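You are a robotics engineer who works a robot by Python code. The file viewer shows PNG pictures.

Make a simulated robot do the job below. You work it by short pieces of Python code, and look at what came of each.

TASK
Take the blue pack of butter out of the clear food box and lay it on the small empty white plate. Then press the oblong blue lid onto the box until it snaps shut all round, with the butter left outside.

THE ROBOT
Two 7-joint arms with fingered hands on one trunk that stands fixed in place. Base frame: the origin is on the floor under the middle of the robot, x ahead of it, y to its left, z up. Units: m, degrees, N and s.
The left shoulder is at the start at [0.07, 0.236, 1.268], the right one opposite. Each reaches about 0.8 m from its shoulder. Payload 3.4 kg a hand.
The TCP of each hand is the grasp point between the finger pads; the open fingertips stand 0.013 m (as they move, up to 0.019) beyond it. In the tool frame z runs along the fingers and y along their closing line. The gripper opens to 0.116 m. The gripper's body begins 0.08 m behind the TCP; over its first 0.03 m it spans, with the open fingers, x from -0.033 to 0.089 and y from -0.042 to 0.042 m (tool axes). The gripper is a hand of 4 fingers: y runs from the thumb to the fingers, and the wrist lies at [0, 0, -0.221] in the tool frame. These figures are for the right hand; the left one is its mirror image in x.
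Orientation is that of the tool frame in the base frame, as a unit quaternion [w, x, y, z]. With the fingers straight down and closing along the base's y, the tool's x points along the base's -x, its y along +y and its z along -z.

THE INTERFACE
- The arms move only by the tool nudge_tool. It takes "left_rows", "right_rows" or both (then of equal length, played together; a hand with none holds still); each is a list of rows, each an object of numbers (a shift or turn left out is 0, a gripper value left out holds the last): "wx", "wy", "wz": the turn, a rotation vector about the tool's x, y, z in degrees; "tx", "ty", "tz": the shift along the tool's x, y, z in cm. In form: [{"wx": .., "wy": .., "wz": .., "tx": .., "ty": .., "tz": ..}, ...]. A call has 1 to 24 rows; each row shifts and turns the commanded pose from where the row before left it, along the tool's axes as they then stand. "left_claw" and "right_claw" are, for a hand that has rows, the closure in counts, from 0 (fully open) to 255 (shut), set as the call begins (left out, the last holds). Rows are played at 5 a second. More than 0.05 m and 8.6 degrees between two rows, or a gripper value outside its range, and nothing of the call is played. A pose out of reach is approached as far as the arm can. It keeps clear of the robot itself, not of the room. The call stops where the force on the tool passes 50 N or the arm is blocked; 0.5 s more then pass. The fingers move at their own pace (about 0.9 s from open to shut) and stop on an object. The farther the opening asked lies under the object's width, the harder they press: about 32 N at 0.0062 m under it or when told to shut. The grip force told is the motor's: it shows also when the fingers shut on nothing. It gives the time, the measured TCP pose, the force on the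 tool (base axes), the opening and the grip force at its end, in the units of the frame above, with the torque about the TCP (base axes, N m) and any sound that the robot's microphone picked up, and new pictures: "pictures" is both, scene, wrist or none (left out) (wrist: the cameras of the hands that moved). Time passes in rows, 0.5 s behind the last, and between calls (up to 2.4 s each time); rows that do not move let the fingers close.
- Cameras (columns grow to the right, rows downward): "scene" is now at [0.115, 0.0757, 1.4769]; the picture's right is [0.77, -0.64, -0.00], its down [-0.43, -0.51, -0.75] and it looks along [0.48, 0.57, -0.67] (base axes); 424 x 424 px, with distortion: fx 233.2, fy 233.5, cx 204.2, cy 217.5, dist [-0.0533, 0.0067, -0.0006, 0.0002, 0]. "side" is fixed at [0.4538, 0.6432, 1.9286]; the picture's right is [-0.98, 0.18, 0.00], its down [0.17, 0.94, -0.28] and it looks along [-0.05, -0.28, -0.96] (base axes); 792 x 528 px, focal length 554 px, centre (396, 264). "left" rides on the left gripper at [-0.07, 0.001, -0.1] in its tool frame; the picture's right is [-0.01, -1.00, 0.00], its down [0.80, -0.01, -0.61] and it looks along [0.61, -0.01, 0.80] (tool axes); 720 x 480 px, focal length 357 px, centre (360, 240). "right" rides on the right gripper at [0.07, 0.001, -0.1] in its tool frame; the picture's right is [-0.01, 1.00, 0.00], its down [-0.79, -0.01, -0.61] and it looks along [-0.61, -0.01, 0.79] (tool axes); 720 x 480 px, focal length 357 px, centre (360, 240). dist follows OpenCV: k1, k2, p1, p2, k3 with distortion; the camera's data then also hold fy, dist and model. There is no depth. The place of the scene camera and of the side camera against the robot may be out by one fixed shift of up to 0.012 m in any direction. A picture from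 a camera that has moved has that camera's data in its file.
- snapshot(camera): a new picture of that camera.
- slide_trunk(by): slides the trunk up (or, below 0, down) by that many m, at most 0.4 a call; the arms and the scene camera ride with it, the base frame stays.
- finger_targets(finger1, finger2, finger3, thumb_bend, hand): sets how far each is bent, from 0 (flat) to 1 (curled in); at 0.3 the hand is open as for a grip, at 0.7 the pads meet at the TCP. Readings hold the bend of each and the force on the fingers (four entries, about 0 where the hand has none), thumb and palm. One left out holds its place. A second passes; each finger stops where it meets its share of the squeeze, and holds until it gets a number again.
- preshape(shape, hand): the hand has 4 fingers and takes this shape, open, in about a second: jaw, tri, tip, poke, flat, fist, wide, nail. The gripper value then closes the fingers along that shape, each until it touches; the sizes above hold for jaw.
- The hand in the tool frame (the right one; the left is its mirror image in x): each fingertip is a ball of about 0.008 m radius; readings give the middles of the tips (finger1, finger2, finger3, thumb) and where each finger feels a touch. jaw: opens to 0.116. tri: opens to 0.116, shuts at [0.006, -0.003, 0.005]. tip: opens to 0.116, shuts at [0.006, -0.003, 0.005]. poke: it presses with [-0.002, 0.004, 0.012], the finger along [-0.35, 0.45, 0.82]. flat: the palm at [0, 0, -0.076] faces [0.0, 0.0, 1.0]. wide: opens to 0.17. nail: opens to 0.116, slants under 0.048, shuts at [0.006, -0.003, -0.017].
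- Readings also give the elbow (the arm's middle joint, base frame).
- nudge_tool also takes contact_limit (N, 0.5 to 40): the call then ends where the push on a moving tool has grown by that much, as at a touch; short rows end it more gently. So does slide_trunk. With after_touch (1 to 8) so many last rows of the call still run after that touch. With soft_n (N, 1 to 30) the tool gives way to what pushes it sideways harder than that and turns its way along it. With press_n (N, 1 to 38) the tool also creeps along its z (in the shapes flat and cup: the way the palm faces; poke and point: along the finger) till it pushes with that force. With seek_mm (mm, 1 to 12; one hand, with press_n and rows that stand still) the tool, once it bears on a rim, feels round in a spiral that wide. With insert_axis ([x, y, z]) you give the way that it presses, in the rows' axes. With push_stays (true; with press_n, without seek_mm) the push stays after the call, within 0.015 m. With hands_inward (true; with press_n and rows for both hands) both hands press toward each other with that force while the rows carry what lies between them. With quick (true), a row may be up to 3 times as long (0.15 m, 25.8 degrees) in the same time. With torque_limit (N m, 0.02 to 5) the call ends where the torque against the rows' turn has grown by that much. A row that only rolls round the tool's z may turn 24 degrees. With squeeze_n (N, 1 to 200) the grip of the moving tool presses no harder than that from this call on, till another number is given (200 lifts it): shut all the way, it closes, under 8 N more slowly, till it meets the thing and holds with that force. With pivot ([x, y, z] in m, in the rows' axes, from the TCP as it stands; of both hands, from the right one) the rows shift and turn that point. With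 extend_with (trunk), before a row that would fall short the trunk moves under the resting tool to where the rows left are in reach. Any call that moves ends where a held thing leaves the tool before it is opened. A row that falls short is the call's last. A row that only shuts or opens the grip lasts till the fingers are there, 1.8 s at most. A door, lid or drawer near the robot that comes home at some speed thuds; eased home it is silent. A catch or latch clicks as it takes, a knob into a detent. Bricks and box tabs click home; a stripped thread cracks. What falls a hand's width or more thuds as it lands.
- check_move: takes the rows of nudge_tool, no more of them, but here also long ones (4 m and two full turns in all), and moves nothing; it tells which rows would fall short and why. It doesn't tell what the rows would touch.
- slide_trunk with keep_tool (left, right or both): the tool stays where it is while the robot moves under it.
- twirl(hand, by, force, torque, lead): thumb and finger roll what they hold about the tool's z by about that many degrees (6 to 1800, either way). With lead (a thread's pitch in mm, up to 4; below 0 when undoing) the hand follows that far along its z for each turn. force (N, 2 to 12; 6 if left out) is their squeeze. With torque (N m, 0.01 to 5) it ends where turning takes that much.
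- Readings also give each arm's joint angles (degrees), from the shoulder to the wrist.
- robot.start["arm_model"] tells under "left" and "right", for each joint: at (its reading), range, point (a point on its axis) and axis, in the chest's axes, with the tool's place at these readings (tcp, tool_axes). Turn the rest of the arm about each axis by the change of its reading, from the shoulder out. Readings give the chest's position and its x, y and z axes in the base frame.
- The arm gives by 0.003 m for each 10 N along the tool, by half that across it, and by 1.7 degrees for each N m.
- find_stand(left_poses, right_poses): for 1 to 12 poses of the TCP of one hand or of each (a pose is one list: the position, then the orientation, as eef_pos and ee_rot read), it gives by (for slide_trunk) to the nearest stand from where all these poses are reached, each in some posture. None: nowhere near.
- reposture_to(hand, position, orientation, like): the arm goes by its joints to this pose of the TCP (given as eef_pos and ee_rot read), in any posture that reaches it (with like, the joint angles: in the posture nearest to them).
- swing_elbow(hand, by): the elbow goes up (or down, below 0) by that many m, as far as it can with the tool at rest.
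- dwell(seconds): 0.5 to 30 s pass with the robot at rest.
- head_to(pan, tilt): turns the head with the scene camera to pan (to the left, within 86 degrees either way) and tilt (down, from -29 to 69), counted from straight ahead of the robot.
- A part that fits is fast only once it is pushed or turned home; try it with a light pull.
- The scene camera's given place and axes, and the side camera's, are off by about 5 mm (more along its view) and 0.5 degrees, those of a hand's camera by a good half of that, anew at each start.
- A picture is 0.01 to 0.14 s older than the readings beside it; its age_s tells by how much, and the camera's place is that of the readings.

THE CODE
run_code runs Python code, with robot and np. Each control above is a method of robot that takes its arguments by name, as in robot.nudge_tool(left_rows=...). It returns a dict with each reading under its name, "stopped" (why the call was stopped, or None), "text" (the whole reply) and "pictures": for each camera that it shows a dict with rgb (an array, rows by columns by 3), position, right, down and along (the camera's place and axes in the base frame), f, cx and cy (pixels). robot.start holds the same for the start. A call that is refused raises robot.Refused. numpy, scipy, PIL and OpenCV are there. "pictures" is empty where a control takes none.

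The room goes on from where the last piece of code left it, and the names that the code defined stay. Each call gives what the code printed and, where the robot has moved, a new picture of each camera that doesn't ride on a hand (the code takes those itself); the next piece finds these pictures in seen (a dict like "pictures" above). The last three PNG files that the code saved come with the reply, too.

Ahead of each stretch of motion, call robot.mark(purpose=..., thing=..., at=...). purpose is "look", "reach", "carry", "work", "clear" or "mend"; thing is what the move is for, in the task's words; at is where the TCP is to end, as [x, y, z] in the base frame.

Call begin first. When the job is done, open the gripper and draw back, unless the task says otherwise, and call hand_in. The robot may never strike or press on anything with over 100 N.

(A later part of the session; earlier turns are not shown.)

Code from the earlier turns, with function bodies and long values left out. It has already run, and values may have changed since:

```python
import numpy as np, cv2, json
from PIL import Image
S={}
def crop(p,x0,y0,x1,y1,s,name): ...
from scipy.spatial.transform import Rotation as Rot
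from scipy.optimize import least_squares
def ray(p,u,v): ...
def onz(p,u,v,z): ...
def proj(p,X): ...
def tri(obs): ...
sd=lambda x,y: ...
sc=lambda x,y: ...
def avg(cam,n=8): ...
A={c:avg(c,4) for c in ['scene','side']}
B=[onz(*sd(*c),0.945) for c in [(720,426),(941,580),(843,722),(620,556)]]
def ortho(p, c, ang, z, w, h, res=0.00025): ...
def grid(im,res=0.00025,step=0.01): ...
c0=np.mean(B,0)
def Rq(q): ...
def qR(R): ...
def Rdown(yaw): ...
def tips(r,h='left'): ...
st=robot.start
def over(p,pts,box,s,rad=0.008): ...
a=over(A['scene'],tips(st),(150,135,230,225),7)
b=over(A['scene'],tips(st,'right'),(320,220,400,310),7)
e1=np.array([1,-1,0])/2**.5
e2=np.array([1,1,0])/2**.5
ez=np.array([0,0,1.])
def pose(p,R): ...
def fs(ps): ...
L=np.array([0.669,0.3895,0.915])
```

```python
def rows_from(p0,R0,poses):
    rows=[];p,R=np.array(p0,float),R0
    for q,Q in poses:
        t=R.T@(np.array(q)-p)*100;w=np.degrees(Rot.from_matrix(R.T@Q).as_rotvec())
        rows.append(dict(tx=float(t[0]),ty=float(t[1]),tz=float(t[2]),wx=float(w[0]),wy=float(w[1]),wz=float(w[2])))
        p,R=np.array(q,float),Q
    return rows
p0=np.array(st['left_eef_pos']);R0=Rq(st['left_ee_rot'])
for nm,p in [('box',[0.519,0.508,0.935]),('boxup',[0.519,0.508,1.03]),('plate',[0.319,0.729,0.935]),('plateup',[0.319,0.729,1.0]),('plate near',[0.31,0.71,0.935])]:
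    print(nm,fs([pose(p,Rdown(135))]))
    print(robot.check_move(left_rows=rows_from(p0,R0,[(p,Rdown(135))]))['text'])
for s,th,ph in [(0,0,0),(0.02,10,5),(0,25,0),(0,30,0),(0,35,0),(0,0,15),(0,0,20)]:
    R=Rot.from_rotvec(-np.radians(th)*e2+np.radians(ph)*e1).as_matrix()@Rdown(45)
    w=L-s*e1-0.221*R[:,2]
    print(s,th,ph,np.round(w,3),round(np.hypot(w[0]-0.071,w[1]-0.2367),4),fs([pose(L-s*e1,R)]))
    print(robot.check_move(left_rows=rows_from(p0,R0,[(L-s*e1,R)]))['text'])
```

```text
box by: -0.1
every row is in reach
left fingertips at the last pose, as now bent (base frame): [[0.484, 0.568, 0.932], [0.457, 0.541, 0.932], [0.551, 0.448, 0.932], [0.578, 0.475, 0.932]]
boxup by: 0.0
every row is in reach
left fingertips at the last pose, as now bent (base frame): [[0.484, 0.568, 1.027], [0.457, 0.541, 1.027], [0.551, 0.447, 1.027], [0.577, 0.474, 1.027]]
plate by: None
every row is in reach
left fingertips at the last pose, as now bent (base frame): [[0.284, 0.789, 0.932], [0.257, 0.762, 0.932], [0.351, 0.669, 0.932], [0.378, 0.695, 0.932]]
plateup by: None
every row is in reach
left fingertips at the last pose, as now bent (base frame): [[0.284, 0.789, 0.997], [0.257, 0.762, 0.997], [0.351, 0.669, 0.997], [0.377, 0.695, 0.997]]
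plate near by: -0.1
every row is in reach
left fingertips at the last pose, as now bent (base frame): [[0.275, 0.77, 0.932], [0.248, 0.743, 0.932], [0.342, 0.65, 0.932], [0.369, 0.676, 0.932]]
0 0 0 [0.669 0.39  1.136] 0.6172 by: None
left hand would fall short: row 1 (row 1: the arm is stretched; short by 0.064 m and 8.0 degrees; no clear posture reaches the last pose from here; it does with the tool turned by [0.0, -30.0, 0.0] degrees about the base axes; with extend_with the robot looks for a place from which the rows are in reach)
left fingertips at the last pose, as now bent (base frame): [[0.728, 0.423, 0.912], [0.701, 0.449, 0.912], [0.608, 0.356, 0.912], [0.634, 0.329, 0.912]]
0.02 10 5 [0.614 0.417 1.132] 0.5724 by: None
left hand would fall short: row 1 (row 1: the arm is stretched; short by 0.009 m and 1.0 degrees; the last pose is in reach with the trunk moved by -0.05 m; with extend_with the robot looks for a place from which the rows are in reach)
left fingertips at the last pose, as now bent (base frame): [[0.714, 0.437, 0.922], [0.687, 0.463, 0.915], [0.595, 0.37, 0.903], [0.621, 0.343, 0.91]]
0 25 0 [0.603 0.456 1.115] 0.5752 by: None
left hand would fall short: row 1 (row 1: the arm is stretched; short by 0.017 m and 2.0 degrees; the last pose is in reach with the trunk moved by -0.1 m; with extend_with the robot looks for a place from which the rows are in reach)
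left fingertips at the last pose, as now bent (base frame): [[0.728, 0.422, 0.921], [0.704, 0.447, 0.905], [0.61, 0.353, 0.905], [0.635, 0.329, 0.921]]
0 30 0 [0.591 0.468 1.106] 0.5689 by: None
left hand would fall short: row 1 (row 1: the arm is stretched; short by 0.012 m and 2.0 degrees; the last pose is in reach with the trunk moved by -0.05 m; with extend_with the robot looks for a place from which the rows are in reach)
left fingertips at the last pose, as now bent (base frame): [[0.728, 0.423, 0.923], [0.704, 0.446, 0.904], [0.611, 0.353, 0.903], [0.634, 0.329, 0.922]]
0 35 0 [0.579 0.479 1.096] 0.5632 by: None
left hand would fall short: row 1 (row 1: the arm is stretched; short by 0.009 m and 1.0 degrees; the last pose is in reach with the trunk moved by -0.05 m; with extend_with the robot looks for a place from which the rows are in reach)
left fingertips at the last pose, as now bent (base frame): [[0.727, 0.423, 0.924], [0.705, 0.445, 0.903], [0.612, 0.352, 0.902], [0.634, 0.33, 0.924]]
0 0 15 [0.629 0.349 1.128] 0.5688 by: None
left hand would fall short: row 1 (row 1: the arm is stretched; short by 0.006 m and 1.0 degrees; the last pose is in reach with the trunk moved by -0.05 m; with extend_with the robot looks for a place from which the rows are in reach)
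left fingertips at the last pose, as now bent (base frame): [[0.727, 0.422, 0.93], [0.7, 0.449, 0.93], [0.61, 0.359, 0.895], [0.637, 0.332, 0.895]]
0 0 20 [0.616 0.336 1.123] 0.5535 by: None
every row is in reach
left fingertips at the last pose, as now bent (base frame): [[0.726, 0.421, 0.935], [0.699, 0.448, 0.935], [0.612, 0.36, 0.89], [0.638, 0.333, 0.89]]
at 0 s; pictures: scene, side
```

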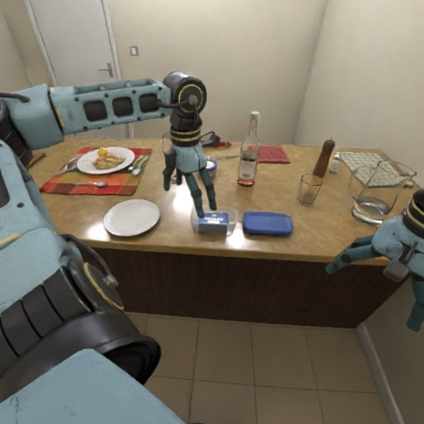

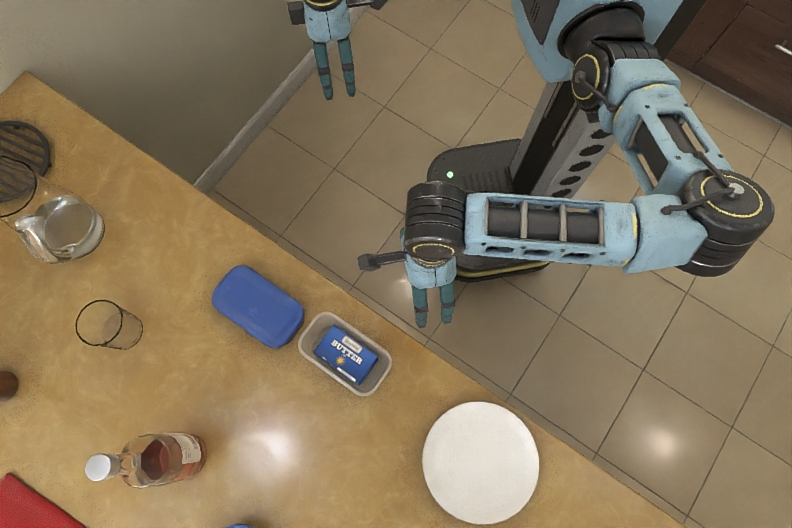

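```python
from scipy.spatial.transform import Slerp
from scipy.interpolate import CubicSpline, PchipInterpolator
LOG=[]
def brief(r):
    print('t',r['time'],'stopped',r['stopped'],'pos',r['left_eef_pos'],'q',r['left_ee_rot'])
    print(' F',r['left_ft_force'],'T',r['left_ft_torque'],'gap',r['left_finger_gap'],'grip',r['left_grasp_force'],'ff',r['left_finger forces'])
    print(' joints',r['left_joint angles'],'elbow',r['left_elbow'],'chest',r['chest position'])
    known=set(robot.start.keys())
    for k in r:
        if k not in known: print(' ',k,r[k])
def cur(r): return np.array(r['left_eef_pos']),Rq(r['left_ee_rot'])
def path(p0,R0,way,n=None,step=0.03,ang=6.0,ease=True):
    P=np.array([p0]+[w[0] for w in way],float);Rs=Rot.from_matrix([R0]+[w[1] for w in way])
    d=[max(np.linalg.norm(P[i+1]-P[i])/step,np.degrees((Rs[i].inv()*Rs[i+1]).magnitude())/ang,1e-3) for i in range(len(way))]
    T=np.r_[0,np.cumsum(d)]
    if n is None: n=max(2,int(np.ceil(T[-1]*(1.25 if ease else 1))))
    u=np.arange(1,n+1)/n
    if ease: u=0.5*u+0.5*(3*u*u-2*u**3)
    t=np.clip(u*T[-1],0,T[-1])
    f=PchipInterpolator(T,P) if len(way)>1 else (lambda x:P[0]+np.outer(x/T[-1],P[1]-P[0]))
    return list(zip(f(t),Slerp(T,Rs)(t).as_matrix()))
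last=st
def go(way,n=None,step=0.03,ang=6.0,ease=True,hold=0,check=False,**kw):
    global last
    p,R=cur(last)
    rows=rows_from(p,R,path(p,R,way,n,step,ang,ease))+[dict(tx=0.0)]*hold
    if check:
        print(len(rows),robot.check_move(left_rows=rows)['text']);return
    last=robot.nudge_tool(left_rows=rows,**kw);LOG.append(last);brief(last);return last
robot.mark(purpose='reach',thing='blue pack of butter',at=[0.521,0.508,0.945])
last=robot.slide_trunk(by=-0.12);brief(last)
V=[]
V.append((last,{c:robot.snapshot(camera=c)['pictures'][c] for c in ['left','side','scene','right']}))
go([([0.521,0.508,1.025],Rdown(135))],check=True)
r=go([([0.521,0.508,1.025],Rdown(135))],left_claw=16)
V.append((last,{c:robot.snapshot(camera=c)['pictures'][c] for c in ['left','side','scene']}))
Image.fromarray(over(V[-1][1]['left'],tips(last),(0,0,720,480),2)).save('l1.png')
print(last['text'])
```

```text
t 2.1 stopped None pos [0.3758, 0.4433, 1.0359] q [-0.001, 0.0, 1.0, -0.001]
 F [0.3, -0.6, -0.2] T [0.01, -0.01, -0.02] gap 0.1159 grip 0.1 ff [0.1, 0.0, 0.1, 0.0, 0.1, 0.0]
 joints [14.5, 110.6, -7.8, 108.7, -68.7, 90.5, -75.2] elbow [0.0738, 0.4963, 1.246] chest [0.0025, 0.0025, 1.1482]
10 every row is in reach
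left fingertips at the last pose, as now bent (base frame): [[0.488, 0.568, 1.02], [0.461, 0.541, 1.02], [0.554, 0.448, 1.02], [0.581, 0.474, 1.02]]
t 5.3 stopped None pos [0.5202, 0.5077, 1.0246] q [0.0, -0.38, 0.925, 0.002]
 F [0.6, 0.4, -0.3] T [-0.03, 0.02, -0.01] gap 0.1085 grip 0.2 ff [0.1, 0.0, 0.1, 0.0, 0.1, 0.0]
 joints [-43.5, 132.7, 20.7, 58.8, -48.7, 82.1, -55.3] elbow [0.2226, 0.4311, 1.2693] chest [0.0037, 0.0021, 1.1481]
  left joints allow a turn about the tool's z of [120.0, -230.0]
time: 5.3
left_eef_pos: [0.5202, 0.5077, 1.0246]
left_ee_rot: [0.0, -0.38, 0.925, 0.002]
left_ft_force: [0.6, 0.4, -0.3]
left_ft_torque: [-0.03, 0.02, -0.01]
left_finger_gap: 0.1085
left_grasp_force: 0.2
left_shape: jaw
left_bend: [0.33, 0.33, 0.33, 0.33]
left_finger forces: [0.1, 0.0, 0.1, 0.0, 0.1, 0.0]
left_fingertips: [[-0.0185, 0.061, 0.0052], [0.0179, 0.0615, 0.0042], [0.0191, -0.0619, 0.0044], [-0.0189, -0.0617, 0.0044]]
left_joint angles: [-43.5, 132.7, 20.7, 58.8, -48.7, 82.1, -55.3]
left_elbow: [0.2226, 0.4311, 1.2693]
right_eef_pos: [0.455, 0.0508, 1.0374]
right_ee_rot: [0.0, -0.001, 1.0, -0.001]
right_ft_force: [-0.1, -0.2, 0.1]
right_ft_torque: [0.05, 0.0, 0.02]
right_finger_gap: 0.1155
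right_grasp_force: 0.0
right_shape: jaw
right_bend: [0.3, 0.3, 0.3, 0.3]
right_finger forces: [0.0, 0.0, 0.0, 0.0, 0.1, 0.0]
right_fingertips: [[0.0192, 0.0662, 0.0049], [-0.0183, 0.0654, 0.005], [-0.0193, -0.0657, 0.0053], [0.0194, -0.067, 0.0046]]
right_joint angles: [92.0, 2.5, -71.9, 76.3, -92.5, 108.1, 163.8]
right_elbow: [0.3442, -0.2224, 1.1672]
left joints allow a turn about the tool's z of: [120.0, -230.0]
trunk travel left (down, up): [-0.655, 0.285]
chest position: [0.0037, 0.0021, 1.1481]
chest axes: [[1.0, 0.0, -0.0029], [0.0, 1.0, -0.0017], [0.0029, 0.0017, 1.0]]
head pan, tilt: [50.0, 41.7]
at 5 s; pictures: scene, side, l1.png
```

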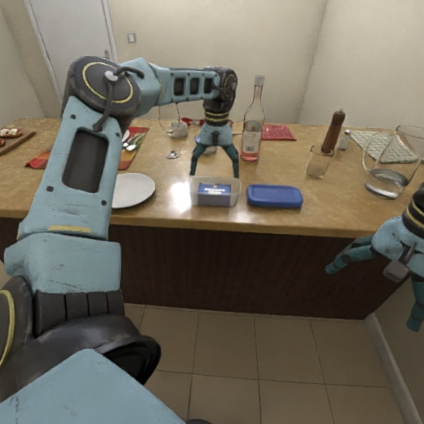

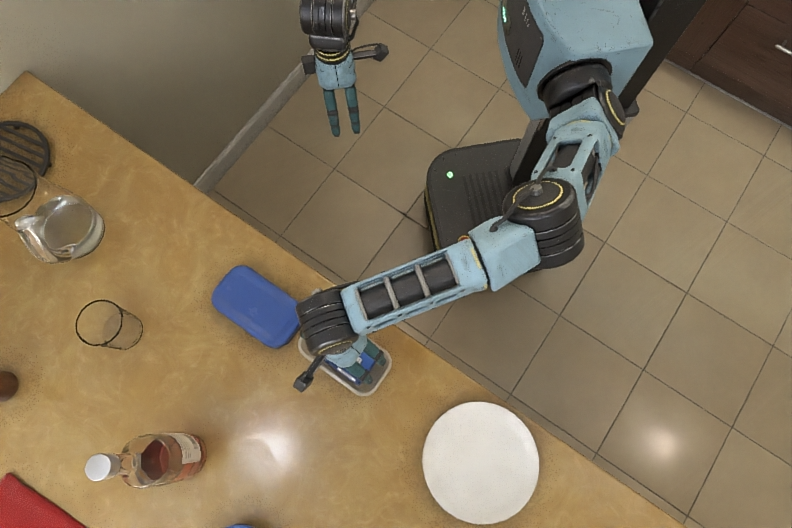

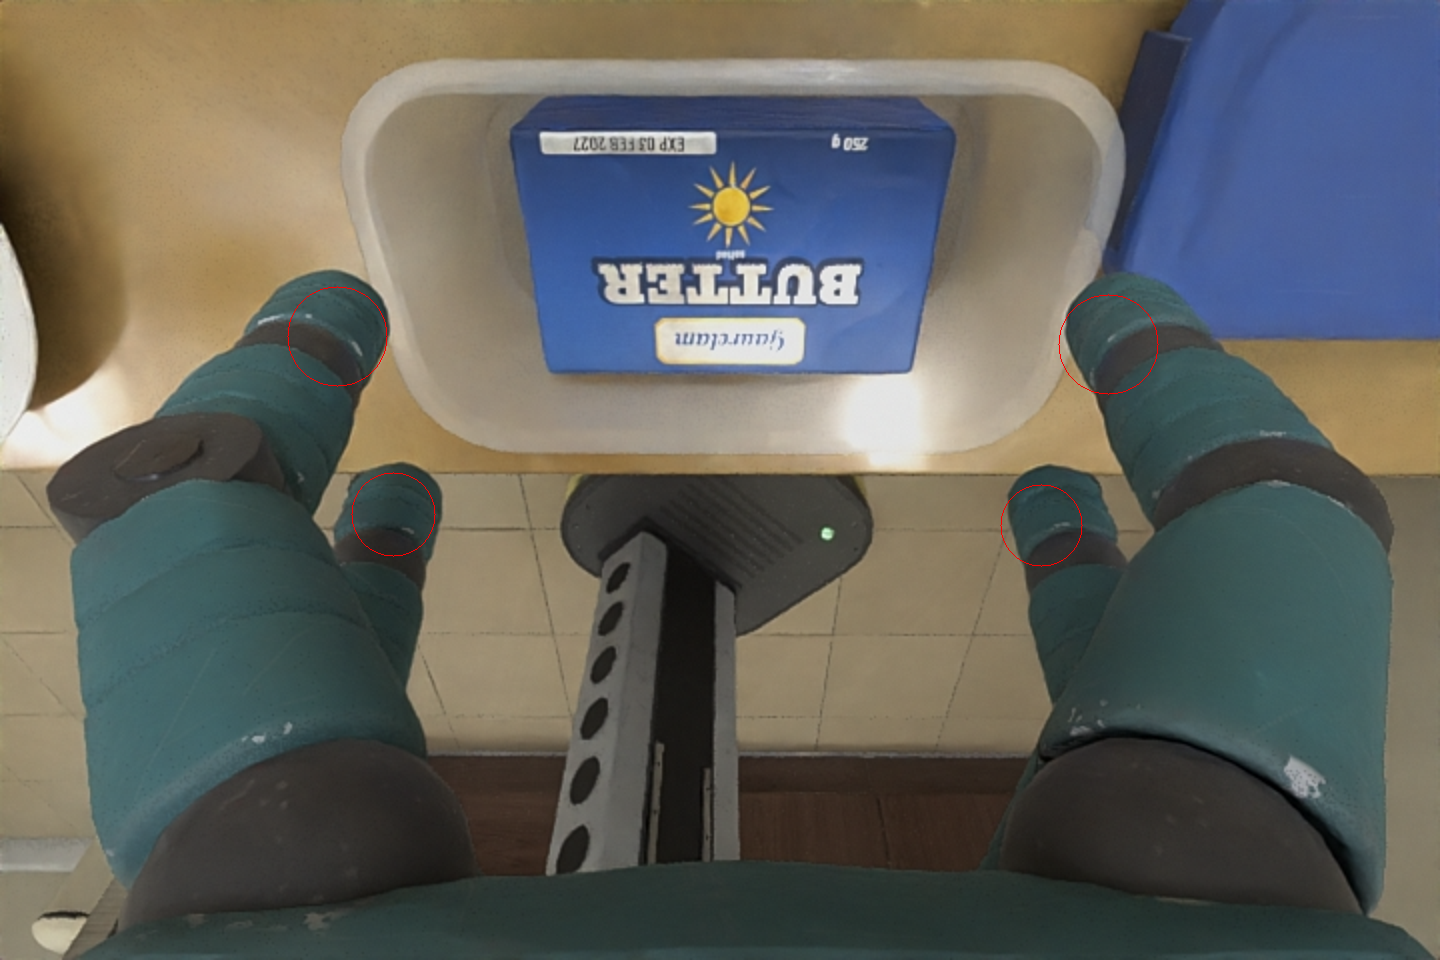

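```python
Lc=V[-1][1]['left']
cs=[(511,129),(955,129),(913,373),(548,373)]
for z in [0.94,0.945,0.95,0.955,0.96]:
    P=np.array([onz(Lc,u/2,v/2,z) for u,v in cs])
    print(z,'len',np.linalg.norm(P[0]-P[1]).round(4),np.linalg.norm(P[2]-P[3]).round(4),'wid',np.linalg.norm(P[0]-P[3]).round(4),np.linalg.norm(P[1]-P[2]).round(4),'c',P.mean(0).round(4),'ang',np.degrees(np.arctan2(*(P[1]-P[0]+P[2]-P[3])[[1,0]])).round(2))
print('sun',tri([(Lc,731/2,205/2),sd(752,603)]),tri([(Lc,731/2,205/2),sc(743,271)]))
for z in [0.955,0.96,0.965,0.97,0.975]:
    a,b,c,d=[onz(Lc,u/2,v/2,z) for u,v in [(342,170),(1125,170),(730,58),(730,454)]]
    print('rim',z,'len',((b-a)@e1).round(4),'wid',((c-d)@e2).round(4),'c e1',((a+b)/2@e1).round(4),'e2',((c+d)/2@e2).round(4))
print('tcp e1,e2',cur(last)[0]@e1,cur(last)[0]@e2)
a=grid(ortho(Lc,cur(last)[0],-45,0.968,0.26,0.14));b=grid(ortho(Lc,cur(last)[0],-45,0.952,0.26,0.14))
Image.fromarray(np.vstack([a,b])).save('o_box.png')
Sc=avg('scene',4)
crop(Sc,180,140,310,220,10,'scene1.png')
crop(Lc,520,0,720,200,5,'l2.png')
```

```text
0.94 len 0.1045 0.106 wid 0.0649 0.0647 c [0.523  0.5068 0.94  ] ang -44.54
0.945 len 0.1017 0.1032 wid 0.0632 0.063 c [0.5243 0.5082 0.945 ] ang -44.54
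0.95 len 0.0988 0.1003 wid 0.0614 0.0612 c [0.5256 0.5095 0.95  ] ang -44.54
0.955 len 0.096 0.0974 wid 0.0596 0.0594 c [0.5268 0.5109 0.955 ] ang -44.54
0.96 len 0.0931 0.0945 wid 0.0579 0.0577 c [0.5281 0.5123 0.96  ] ang -44.54
sun (array([0.53187347, 0.51609743, 0.93237657]), [0.0001, 0.0001]) (array([0.53296029, 0.51928427, 0.94306433]), [0.0015, 0.0015])
rim 0.955 len 0.1748 wid 0.0993 c e1 0.0112 e2 0.7272
rim 0.96 len 0.1696 wid 0.0963 c e1 0.0111 e2 0.7293
rim 0.965 len 0.1644 wid 0.0934 c e1 0.0111 e2 0.7313
rim 0.97 len 0.1592 wid 0.0905 c e1 0.011 e2 0.7334
rim 0.975 len 0.1541 wid 0.0875 c e1 0.0109 e2 0.7355
tcp e1,e2 0.008838834764831804 0.7268350603816521
at 5 s; pictures: o_box.png, scene1.png, l2.png
```

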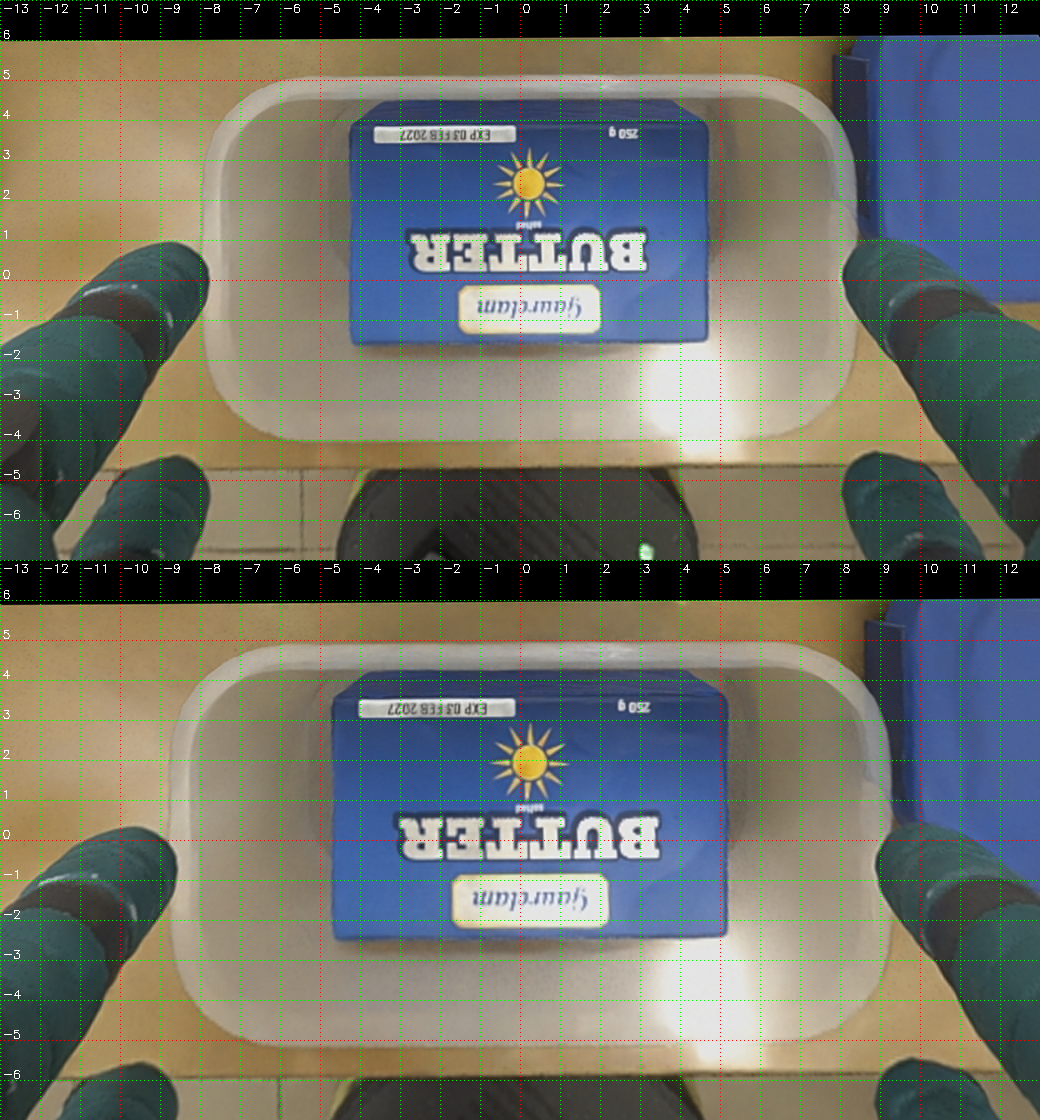

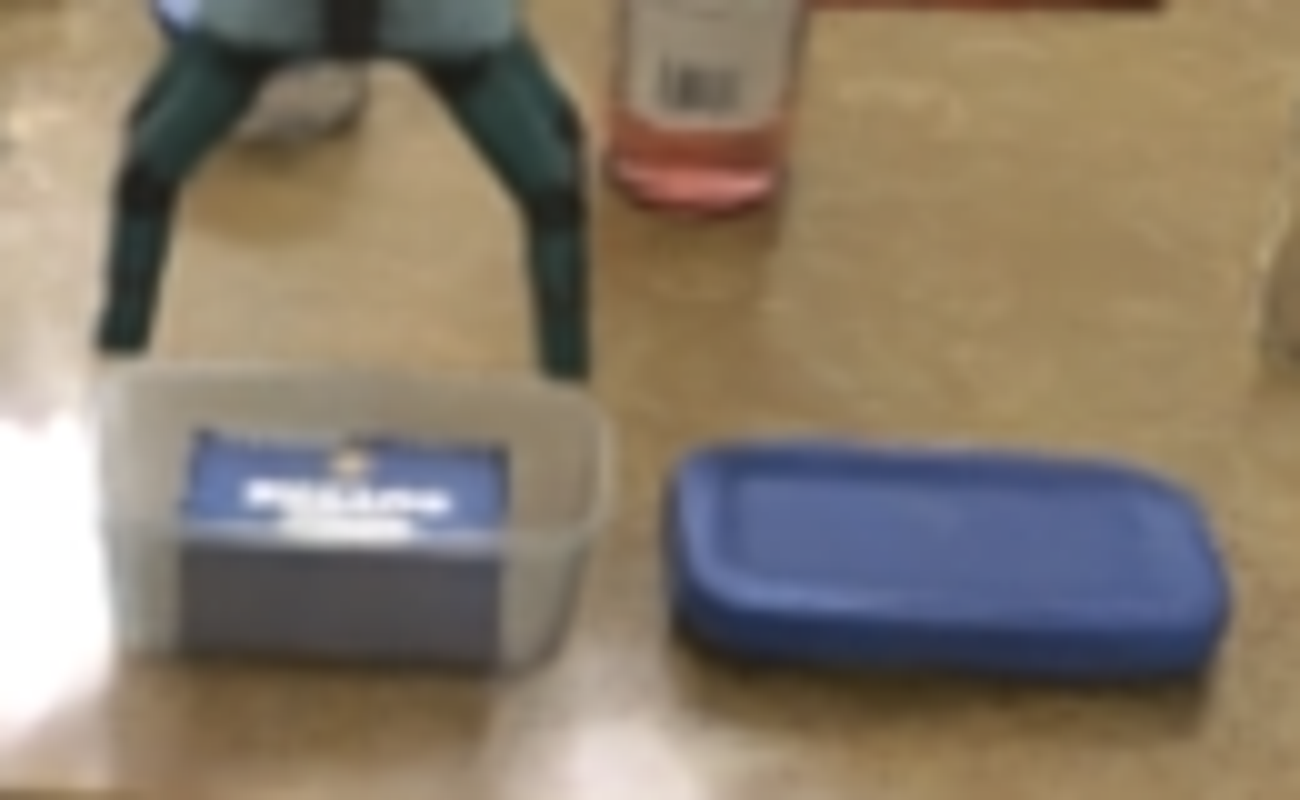

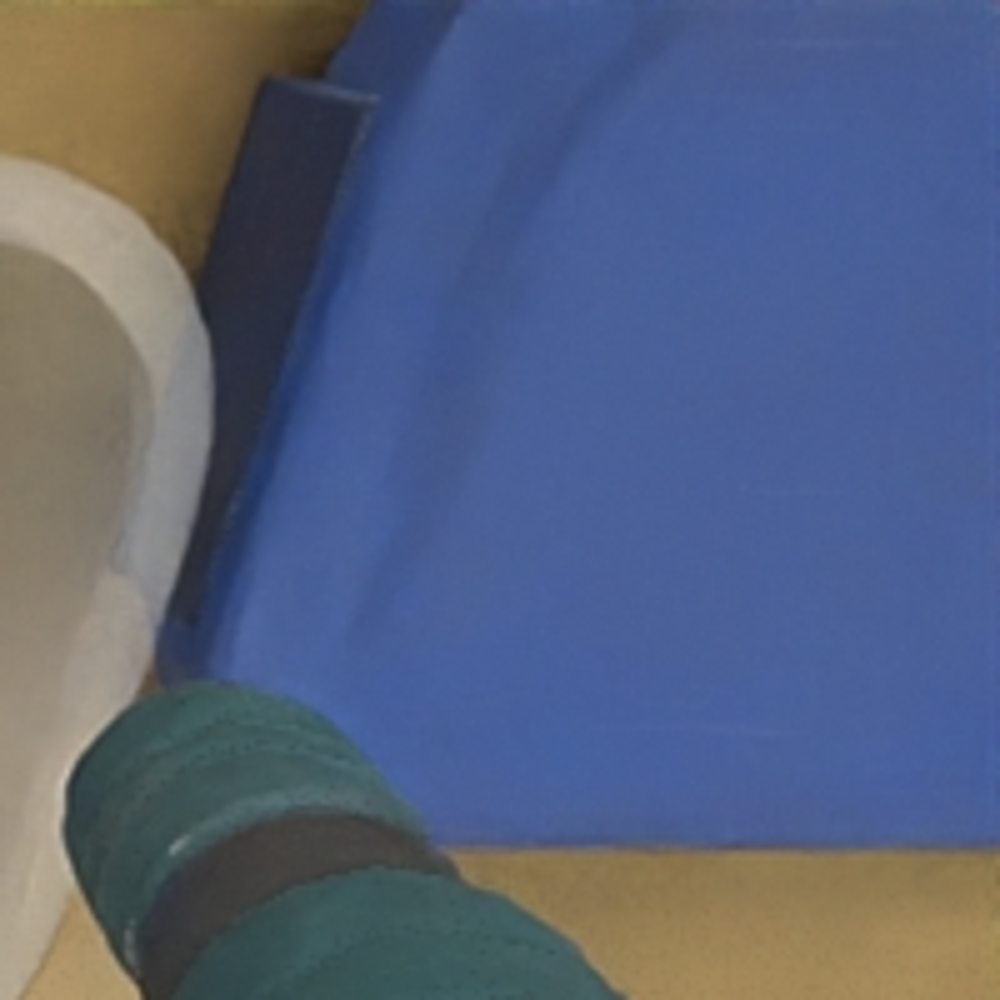

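```python
def E(a,b,z): return a*e1+b*e2+z*ez
YB=135.3
r=go([(E(0.0102,0.7305,0.995),Rdown(YB)),(E(0.0102,0.7305,0.942),Rdown(YB))],step=0.015,left_claw=24,contact_limit=5)
V.append((last,{c:robot.snapshot(camera=c)['pictures'][c] for c in ['left','side','scene']}))
Image.fromarray(over(V[-1][1]['left'],tips(last),(0,0,720,480),2)).save('l1.png')
```

```text
t 9.2 stopped stopped in row 7 (left hand): the force on the tool changed by as much as was asked; the commanded pose now lies on the row's line, as far along as the tool got pos [0.5252, 0.5106, 0.951] q [-0.001, -0.389, 0.921, -0.003]
 F [0.0, 0.3, -1.2] T [0.03, 0.0, -0.02] gap 0.1042 grip 0.1 ff [2.7, 3.8, 2.7, 0.0, 3.4, 0.1]
 joints [-51.3, 131.2, 20.5, 60.6, -48.1, 72.9, -54.5] elbow [0.2339, 0.4349, 1.2497] chest [0.005, 0.003, 1.1493]
  left_touch [[-0.023, 0.0649, 0.0092], [0.023, 0.0633, 0.0086], [0.0227, -0.0633, 0.0096], [-0.0228, -0.0667, 0.0117]]
  left joints allow a turn about the tool's z of [120.0, -240.0]
  stopped in row 7 (left hand) the force on the tool changed by as much as was asked; the commanded pose now lies on the row's line, as far along as the tool got
at 9 s; pictures: scene, side, l1.png
```

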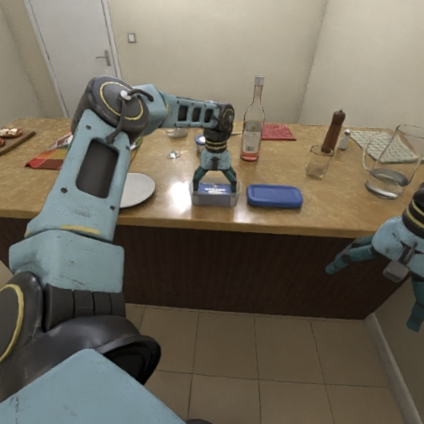

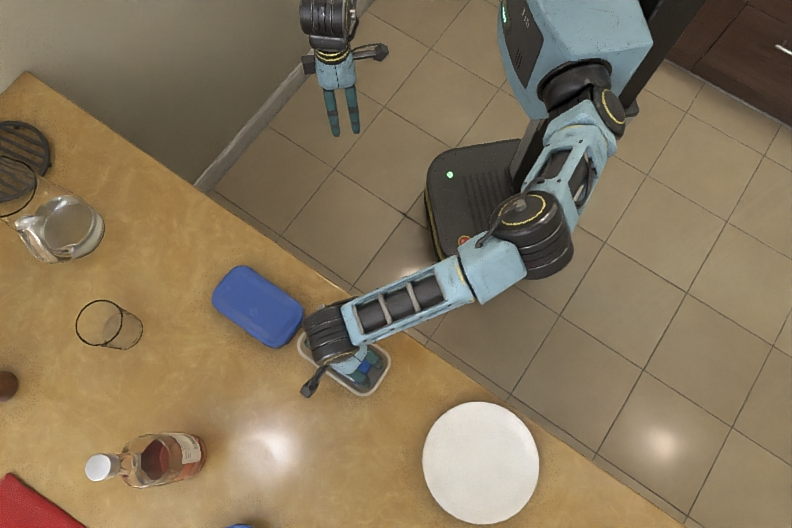

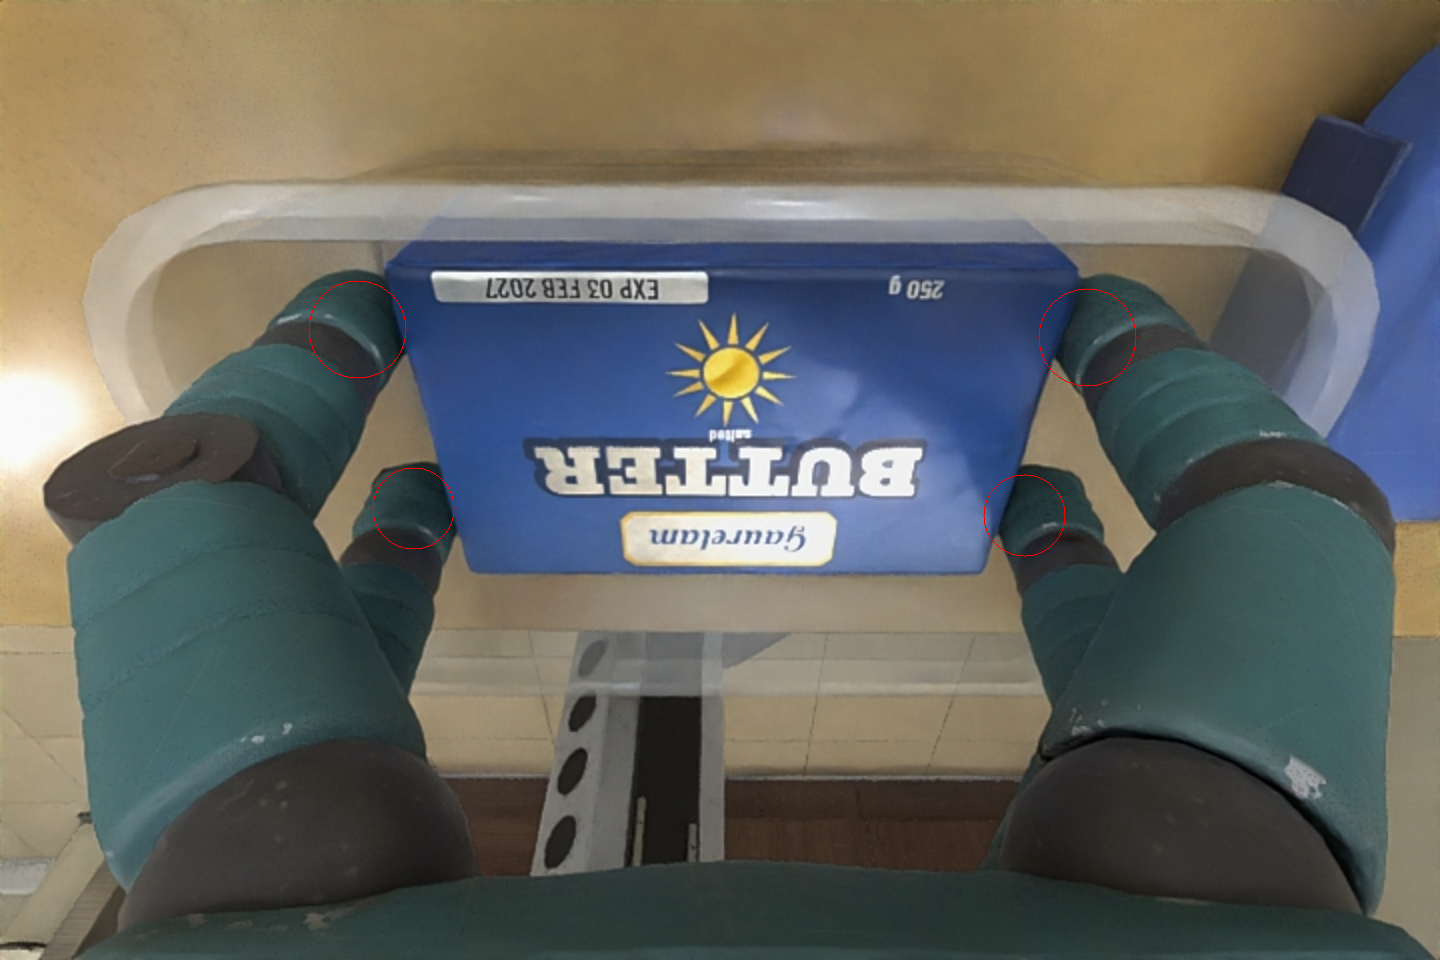

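```python
L2=V[-1][1]['left']
print('sun',tri([(Lc,731/2,205/2),(L2,731/2,372/2)]))
cs2=[(386,266),(1078,269),(983,573),(472,573)]
P=np.array([tri([(Lc,a[0]/2,a[1]/2),(L2,b[0]/2,b[1]/2)])[0] for a,b in zip(cs,cs2)]);print(P.round(4),(P@e1).round(4),(P@e2).round(4))
print('label',tri([(Lc,540/2,132/2),(L2,431/2,271/2)]),tri([(Lc,716/2,132/2),(L2,708/2,271/2)]))
print('tab top corner',tri([(Lc,520+377/5,97/5),(L2,1412/2,145/2)]),'tab bottom corner',tri([(Lc,520+265/5,78/5),(L2,1319/2,117/2)]))
print('rim far',tri([(Lc,730/2,58/2),(L2,730/2,183/2)]),'rim near',tri([(Lc,730/2,454/2),(L2,730/2,696/2)]),'table edge',tri([(Lc,730/2,473/2),(L2,730/2,631/2)]))
for z in [0.948,0.952,0.956]:
    P=np.array([onz(L2,u/2,v/2,z) for u,v in cs2]);print(z,(P@e1).round(4),(P@e2).round(4))
print(tips(last)@e1,tips(last)@e2,tips(last)[:,2])
print(last['left_bend'],last['left_fingertips'])
```

```text
sun (array([0.53585057, 0.51932638, 0.94979394]), [0.0006, 0.0006])
[[0.5116 0.5662 0.9489]
 [0.5832 0.4976 0.9522]
 [0.541  0.4531 0.9513]
 [0.4685 0.5223 0.95  ]] [-0.0387  0.0606  0.0622 -0.0381] [0.7621 0.7642 0.703  0.7006]
label (array([0.51570852, 0.56126081, 0.94894978]), [0.0001, 0.0001]) (array([0.54368466, 0.53249425, 0.94516853]), [0.0005, 0.0005])
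tab top corner (array([0.63110234, 0.4707244 , 0.93649399]), [0.0001, 0.0001]) tab bottom corner (array([0.63088323, 0.47061582, 0.91580363]), [0.0003, 0.0003])
rim far (array([0.55715994, 0.54203321, 0.95798376]), [0.0004, 0.0004]) rim near (array([0.49505466, 0.47723112, 0.96894345]), [0.001, 0.001]) table edge (array([0.46086227, 0.44055322, 0.91021664]), [0.0018, 0.0018])
0.948 [-0.0392  0.0635  0.0649 -0.0385] [0.7619 0.7635 0.7002 0.6984]
0.952 [-0.0373  0.0614  0.0628 -0.0366] [0.7634 0.765  0.7041 0.7024]
0.956 [-0.0354  0.0593  0.0606 -0.0348] [0.765  0.7665 0.7081 0.7064]
[-0.04790011 -0.04778231  0.07010579  0.06988853] [0.75009115 0.7127891  0.71412939 0.7515284 ] [0.94514732 0.94520125 0.94646252 0.9460077 ]
[0.36, 0.36, 0.35, 0.34] [[-0.0185, 0.058, 0.0055], [0.0188, 0.0584, 0.0056], [0.0191, -0.0595, 0.0049], [-0.0183, -0.0598, 0.0052]]
at 9 s; pictures: none, as the robot has not moved
```

```python
p,R=cur(last)
r=go([(p+0.0006*e1-0.0045*ez,R)],n=3,left_claw=34,contact_limit=6)
last=robot.nudge_tool(left_rows=[dict(tx=0.0)]*2,left_claw=255,squeeze_n=14);brief(last)
print(last['left_fingertips'])
V.append((last,{c:robot.snapshot(camera=c)['pictures'][c] for c in ['left']}))
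Image.fromarray(over(V[-1][1]['left'],tips(last),(0,0,720,480),2)).save('l1.png')
```

```text
t 10.6 stopped None pos [0.5248, 0.5089, 0.9475] q [0.0, -0.389, 0.921, -0.003]
 F [0.1, 1.0, 2.1] T [0.04, 0.01, -0.01] gap 0.1008 grip 3.0 ff [3.9, 3.9, 3.7, 0.0, 3.5, 0.0]
 joints [-51.7, 131.2, 20.5, 60.7, -48.0, 72.4, -54.4] elbow [0.2345, 0.4363, 1.2403] chest [0.0026, 0.0014, 1.1491]
  left_touch [[-0.0182, 0.0503, -0.0024], [0.0193, 0.0498, -0.0018], [0.0192, -0.0507, -0.0026], [-0.019, -0.0501, -0.0018]]
  left joints allow a turn about the tool's z of [120.0, -240.0]
t 11.3 stopped None pos [0.5249, 0.5087, 0.9475] q [0.0, -0.389, 0.921, -0.003]
 F [-1.0, 1.0, 3.4] T [0.01, 0.01, -0.02] gap 0.0996 grip 13.9 ff [12.9, 12.9, 11.9, 0.1, 12.9, 0.2]
 joints [-51.8, 131.3, 20.5, 60.6, -48.0, 72.4, -54.4] elbow [0.2345, 0.4363, 1.2403] chest [0.0025, 0.0014, 1.1491]
  left_mean force [-0.67, 0.92, 2.27]
  left_touch [[-0.019, 0.0506, -0.0018], [0.0189, 0.0502, -0.0026], [0.0188, -0.05, -0.0022], [-0.0193, -0.0497, -0.0019]]
  right_mean force [0.18, 0.01, 0.19]
  left joints allow a turn about the tool's z of [120.0, -240.0]
[[-0.0189, 0.0554, 0.0048], [0.0189, 0.0562, 0.006], [0.0186, -0.0559, 0.0044], [-0.0186, -0.0558, 0.0052]]
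at 11 s; pictures: scene, side, l1.png
```

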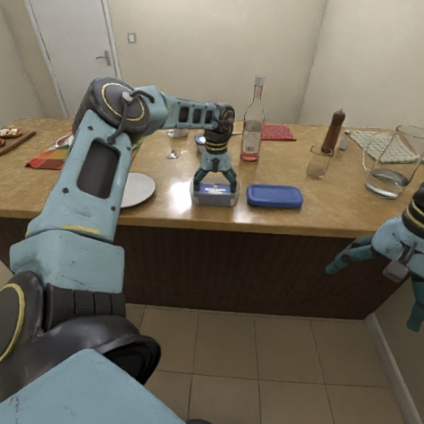

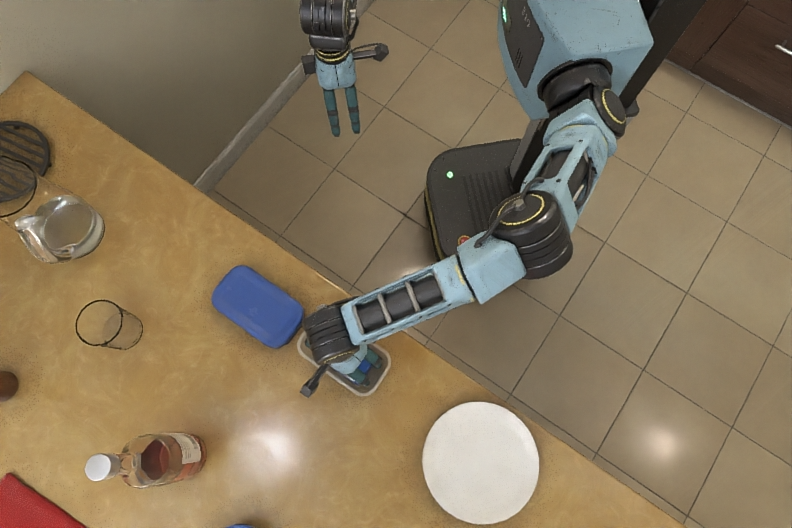

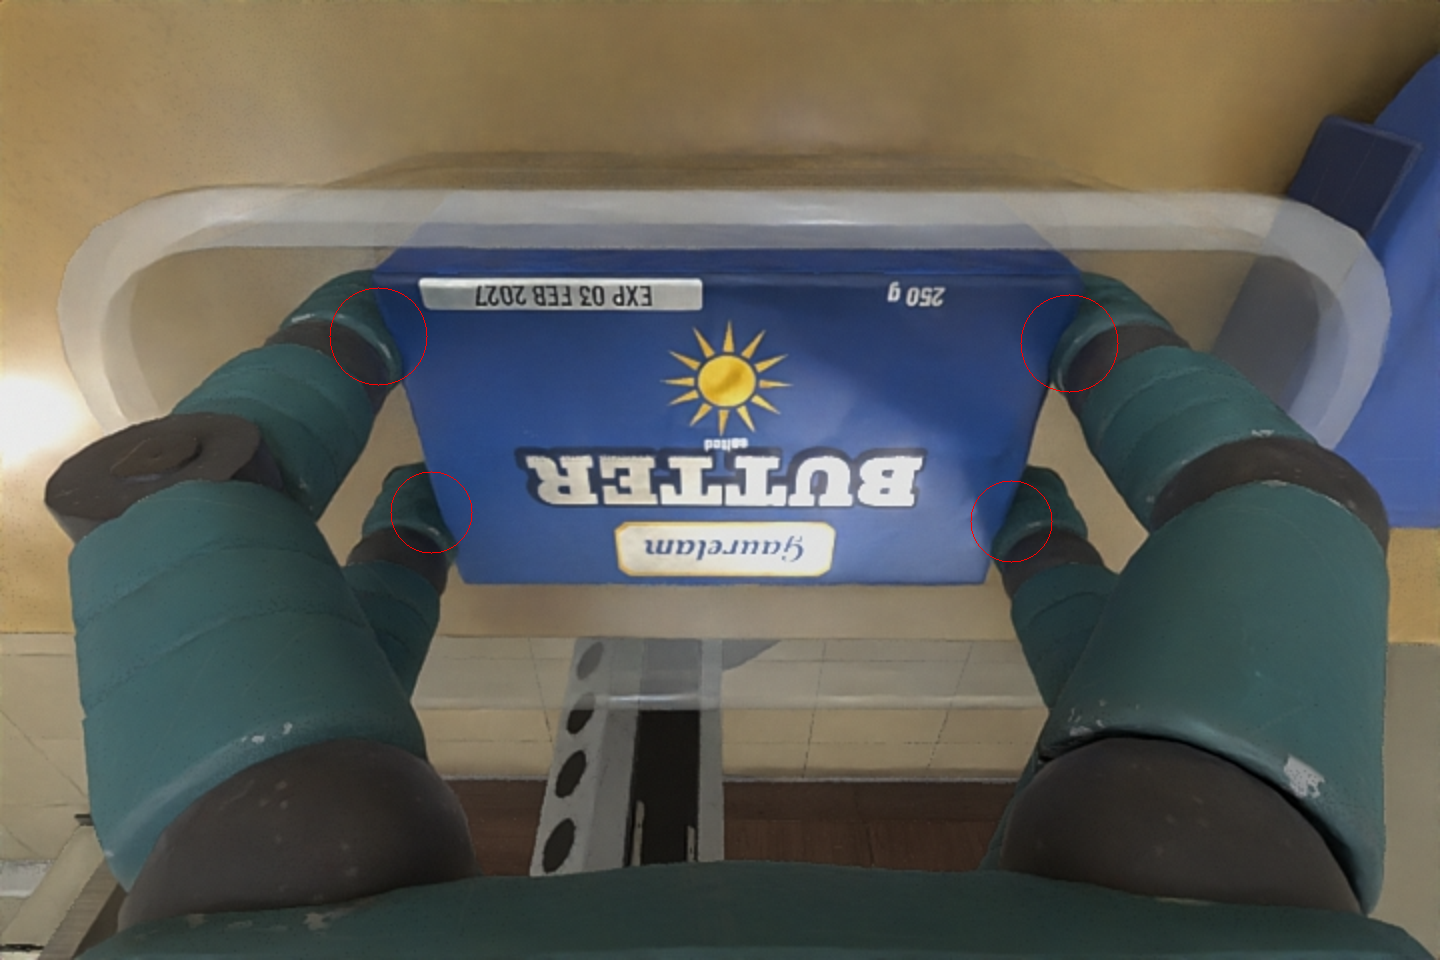

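```python
# plate outline from the side camera
img=A['side']['rgb'].astype(int)
m=((img.min(2)>170)&(np.ptp(img,axis=2)<35)).astype(np.uint8);m[:390]=0;m[:,:410]=0;m[:,555:]=0
cn=max(cv2.findContours(m,cv2.RETR_EXTERNAL,cv2.CHAIN_APPROX_NONE)[0],key=len)[:,0]+0.5
Pp=np.array([onz(A['side'],u,v,0.92) for u,v in cn])
s=least_squares(lambda x:np.hypot(Pp[:,0]-x[0],Pp[:,1]-x[1])-x[2],[0.32,0.73,0.1]).x;print('plate by side',s)
off=np.array([0.5255,0.510])-np.array([0.5192,0.5081]);print('side offset at the butter',off)
PL=s[:2]+off*0.8
robot.mark(purpose='carry',thing='blue pack of butter',at=[float(PL[0]),float(PL[1]),0.953])
p,R=cur(last);Rb=R
r=go([(p+0.078*ez,R)],n=7)
V.append((last,{c:robot.snapshot(camera=c)['pictures'][c] for c in ['left']}))
Image.fromarray(V[-1][1]['left']['rgb']).save('l1.png')
go([([PL[0],PL[1],1.025],Rb),([PL[0],PL[1],0.955],Rb)],check=True)
```

```text
plate by side [0.32056025 0.72672252 0.0984909 ]
side offset at the butter [0.0063 0.0019]
t 13.2 stopped None pos [0.5256, 0.5093, 1.0253] q [0.0, -0.389, 0.921, -0.003]
 F [-0.3, 0.1, -2.7] T [0.0, 0.02, -0.02] gap 0.0999 grip 14.1 ff [12.0, 11.7, 11.7, 0.1, 12.1, 0.0]
 joints [-45.0, 133.8, 20.7, 56.3, -47.0, 82.4, -55.7] elbow [0.2276, 0.4266, 1.2694] chest [0.0031, 0.0017, 1.1488]
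  left_touch [[-0.0189, 0.0498, 0.0042], [0.0187, 0.0499, 0.0037], [0.019, -0.0508, 0.0042], [-0.0191, -0.0502, 0.0036]]
  left joints allow a turn about the tool's z of [120.0, -230.0]
16 every row is in reach
left fingertips at the last pose, as now bent (base frame): [[0.3, 0.78, 0.95], [0.274, 0.753, 0.949], [0.353, 0.676, 0.951], [0.38, 0.703, 0.951]]
at 13 s; pictures: scene, side, l1.png
```

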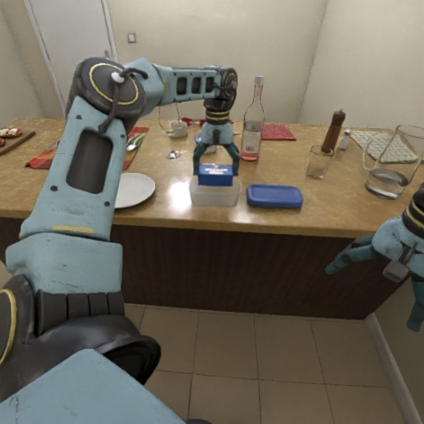

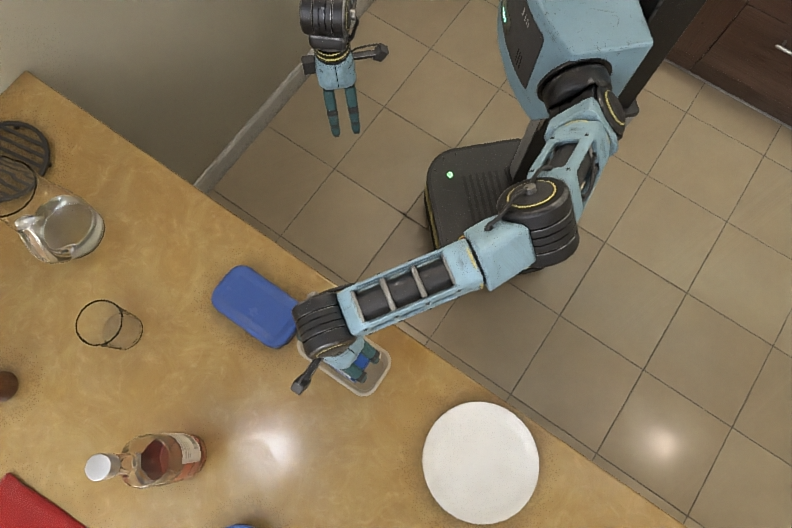

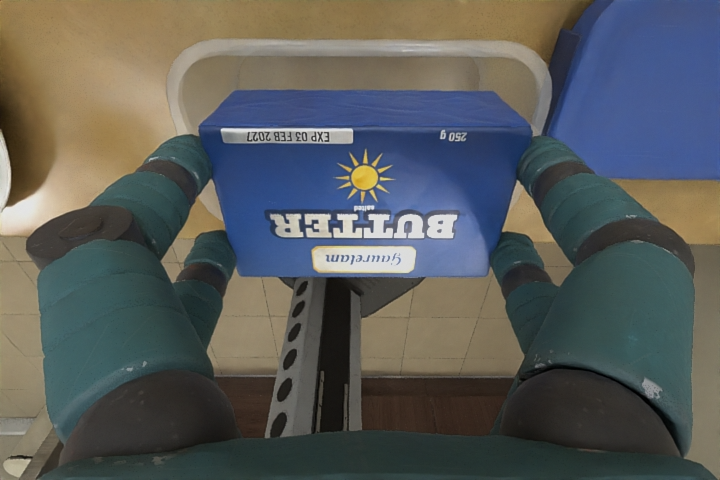

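```python
def sun(p):
    im=p['rgb'].astype(int);m=((im[...,0]>170)&(im[...,1]>120)&(im[...,2]<110)&(im[...,0]-im[...,2]>100)).astype(np.uint8)
    m[:135]=0;m[230:]=0;m[:,:320]=0;m[:,410:]=0
    m=cv2.morphologyEx(m,cv2.MORPH_OPEN,np.ones((7,7),np.uint8));ys,xs=np.nonzero(m);return xs.mean().round(2),ys.mean().round(2)
print(sun(V[-2][1]['left']),sun(V[-1][1]['left']))
for i in range(3):
    r=robot.snapshot(camera='left');print(r.get('time'),sun(r['pictures']['left']),r.get('left_touch'))
p,R=cur(last);Lq=r['pictures']['left']
for dz in [-0.003,0,0.002,0.004,0.006]:
    P=np.array([onz(Lq,u,v,p[2]-dz) for u,v in [(199,126),(532,127),(487,276),(240,276)]]);print(dz,np.linalg.norm(P[0]-P[1]).round(4),np.linalg.norm(P[2]-P[3]).round(4),((P.mean(0)-p)@R).round(4))
p1,R1=cur(V[-2][0])
for dz in [-0.004,-0.003,-0.002]:
    P=np.array([onz(V[-2][1]['left'],u/2,v/2,p1[2]-dz) for u,v in [(374,274),(1082,277),(985,584),(465,584)]]);print('before',dz,np.linalg.norm(P[0]-P[1]).round(4),np.linalg.norm(P[2]-P[3]).round(4),((P.mean(0)-p1)@R1).round(4))
crop(avg('scene',3),180,140,260,220,12,'scene1.png')
```

```text
(np.float64(362.87), np.float64(189.87)) (np.float64(364.21), np.float64(177.27))
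None (np.float64(364.23), np.float64(177.28)) None
None (np.float64(364.19), np.float64(177.28)) None
None (np.float64(364.22), np.float64(177.08)) None
-0.003 0.0919 0.0919 [-0.0064 -0.0016 -0.003 ]
0 0.0947 0.0947 [-0.0044 -0.0016 -0.    ]
0.002 0.0966 0.0966 [-0.0031 -0.0017  0.002 ]
0.004 0.0985 0.0985 [-0.0018 -0.0017  0.004 ]
0.006 0.1004 0.1004 [-0.0005 -0.0017  0.006 ]
before -0.004 0.0983 0.0991 [-0.0026 -0.0007 -0.004 ]
before -0.003 0.0993 0.1002 [-0.0019 -0.0007 -0.003 ]
before -0.002 0.1003 0.1012 [-0.0012 -0.0007 -0.002 ]
at 13 s; pictures: scene1.png
```

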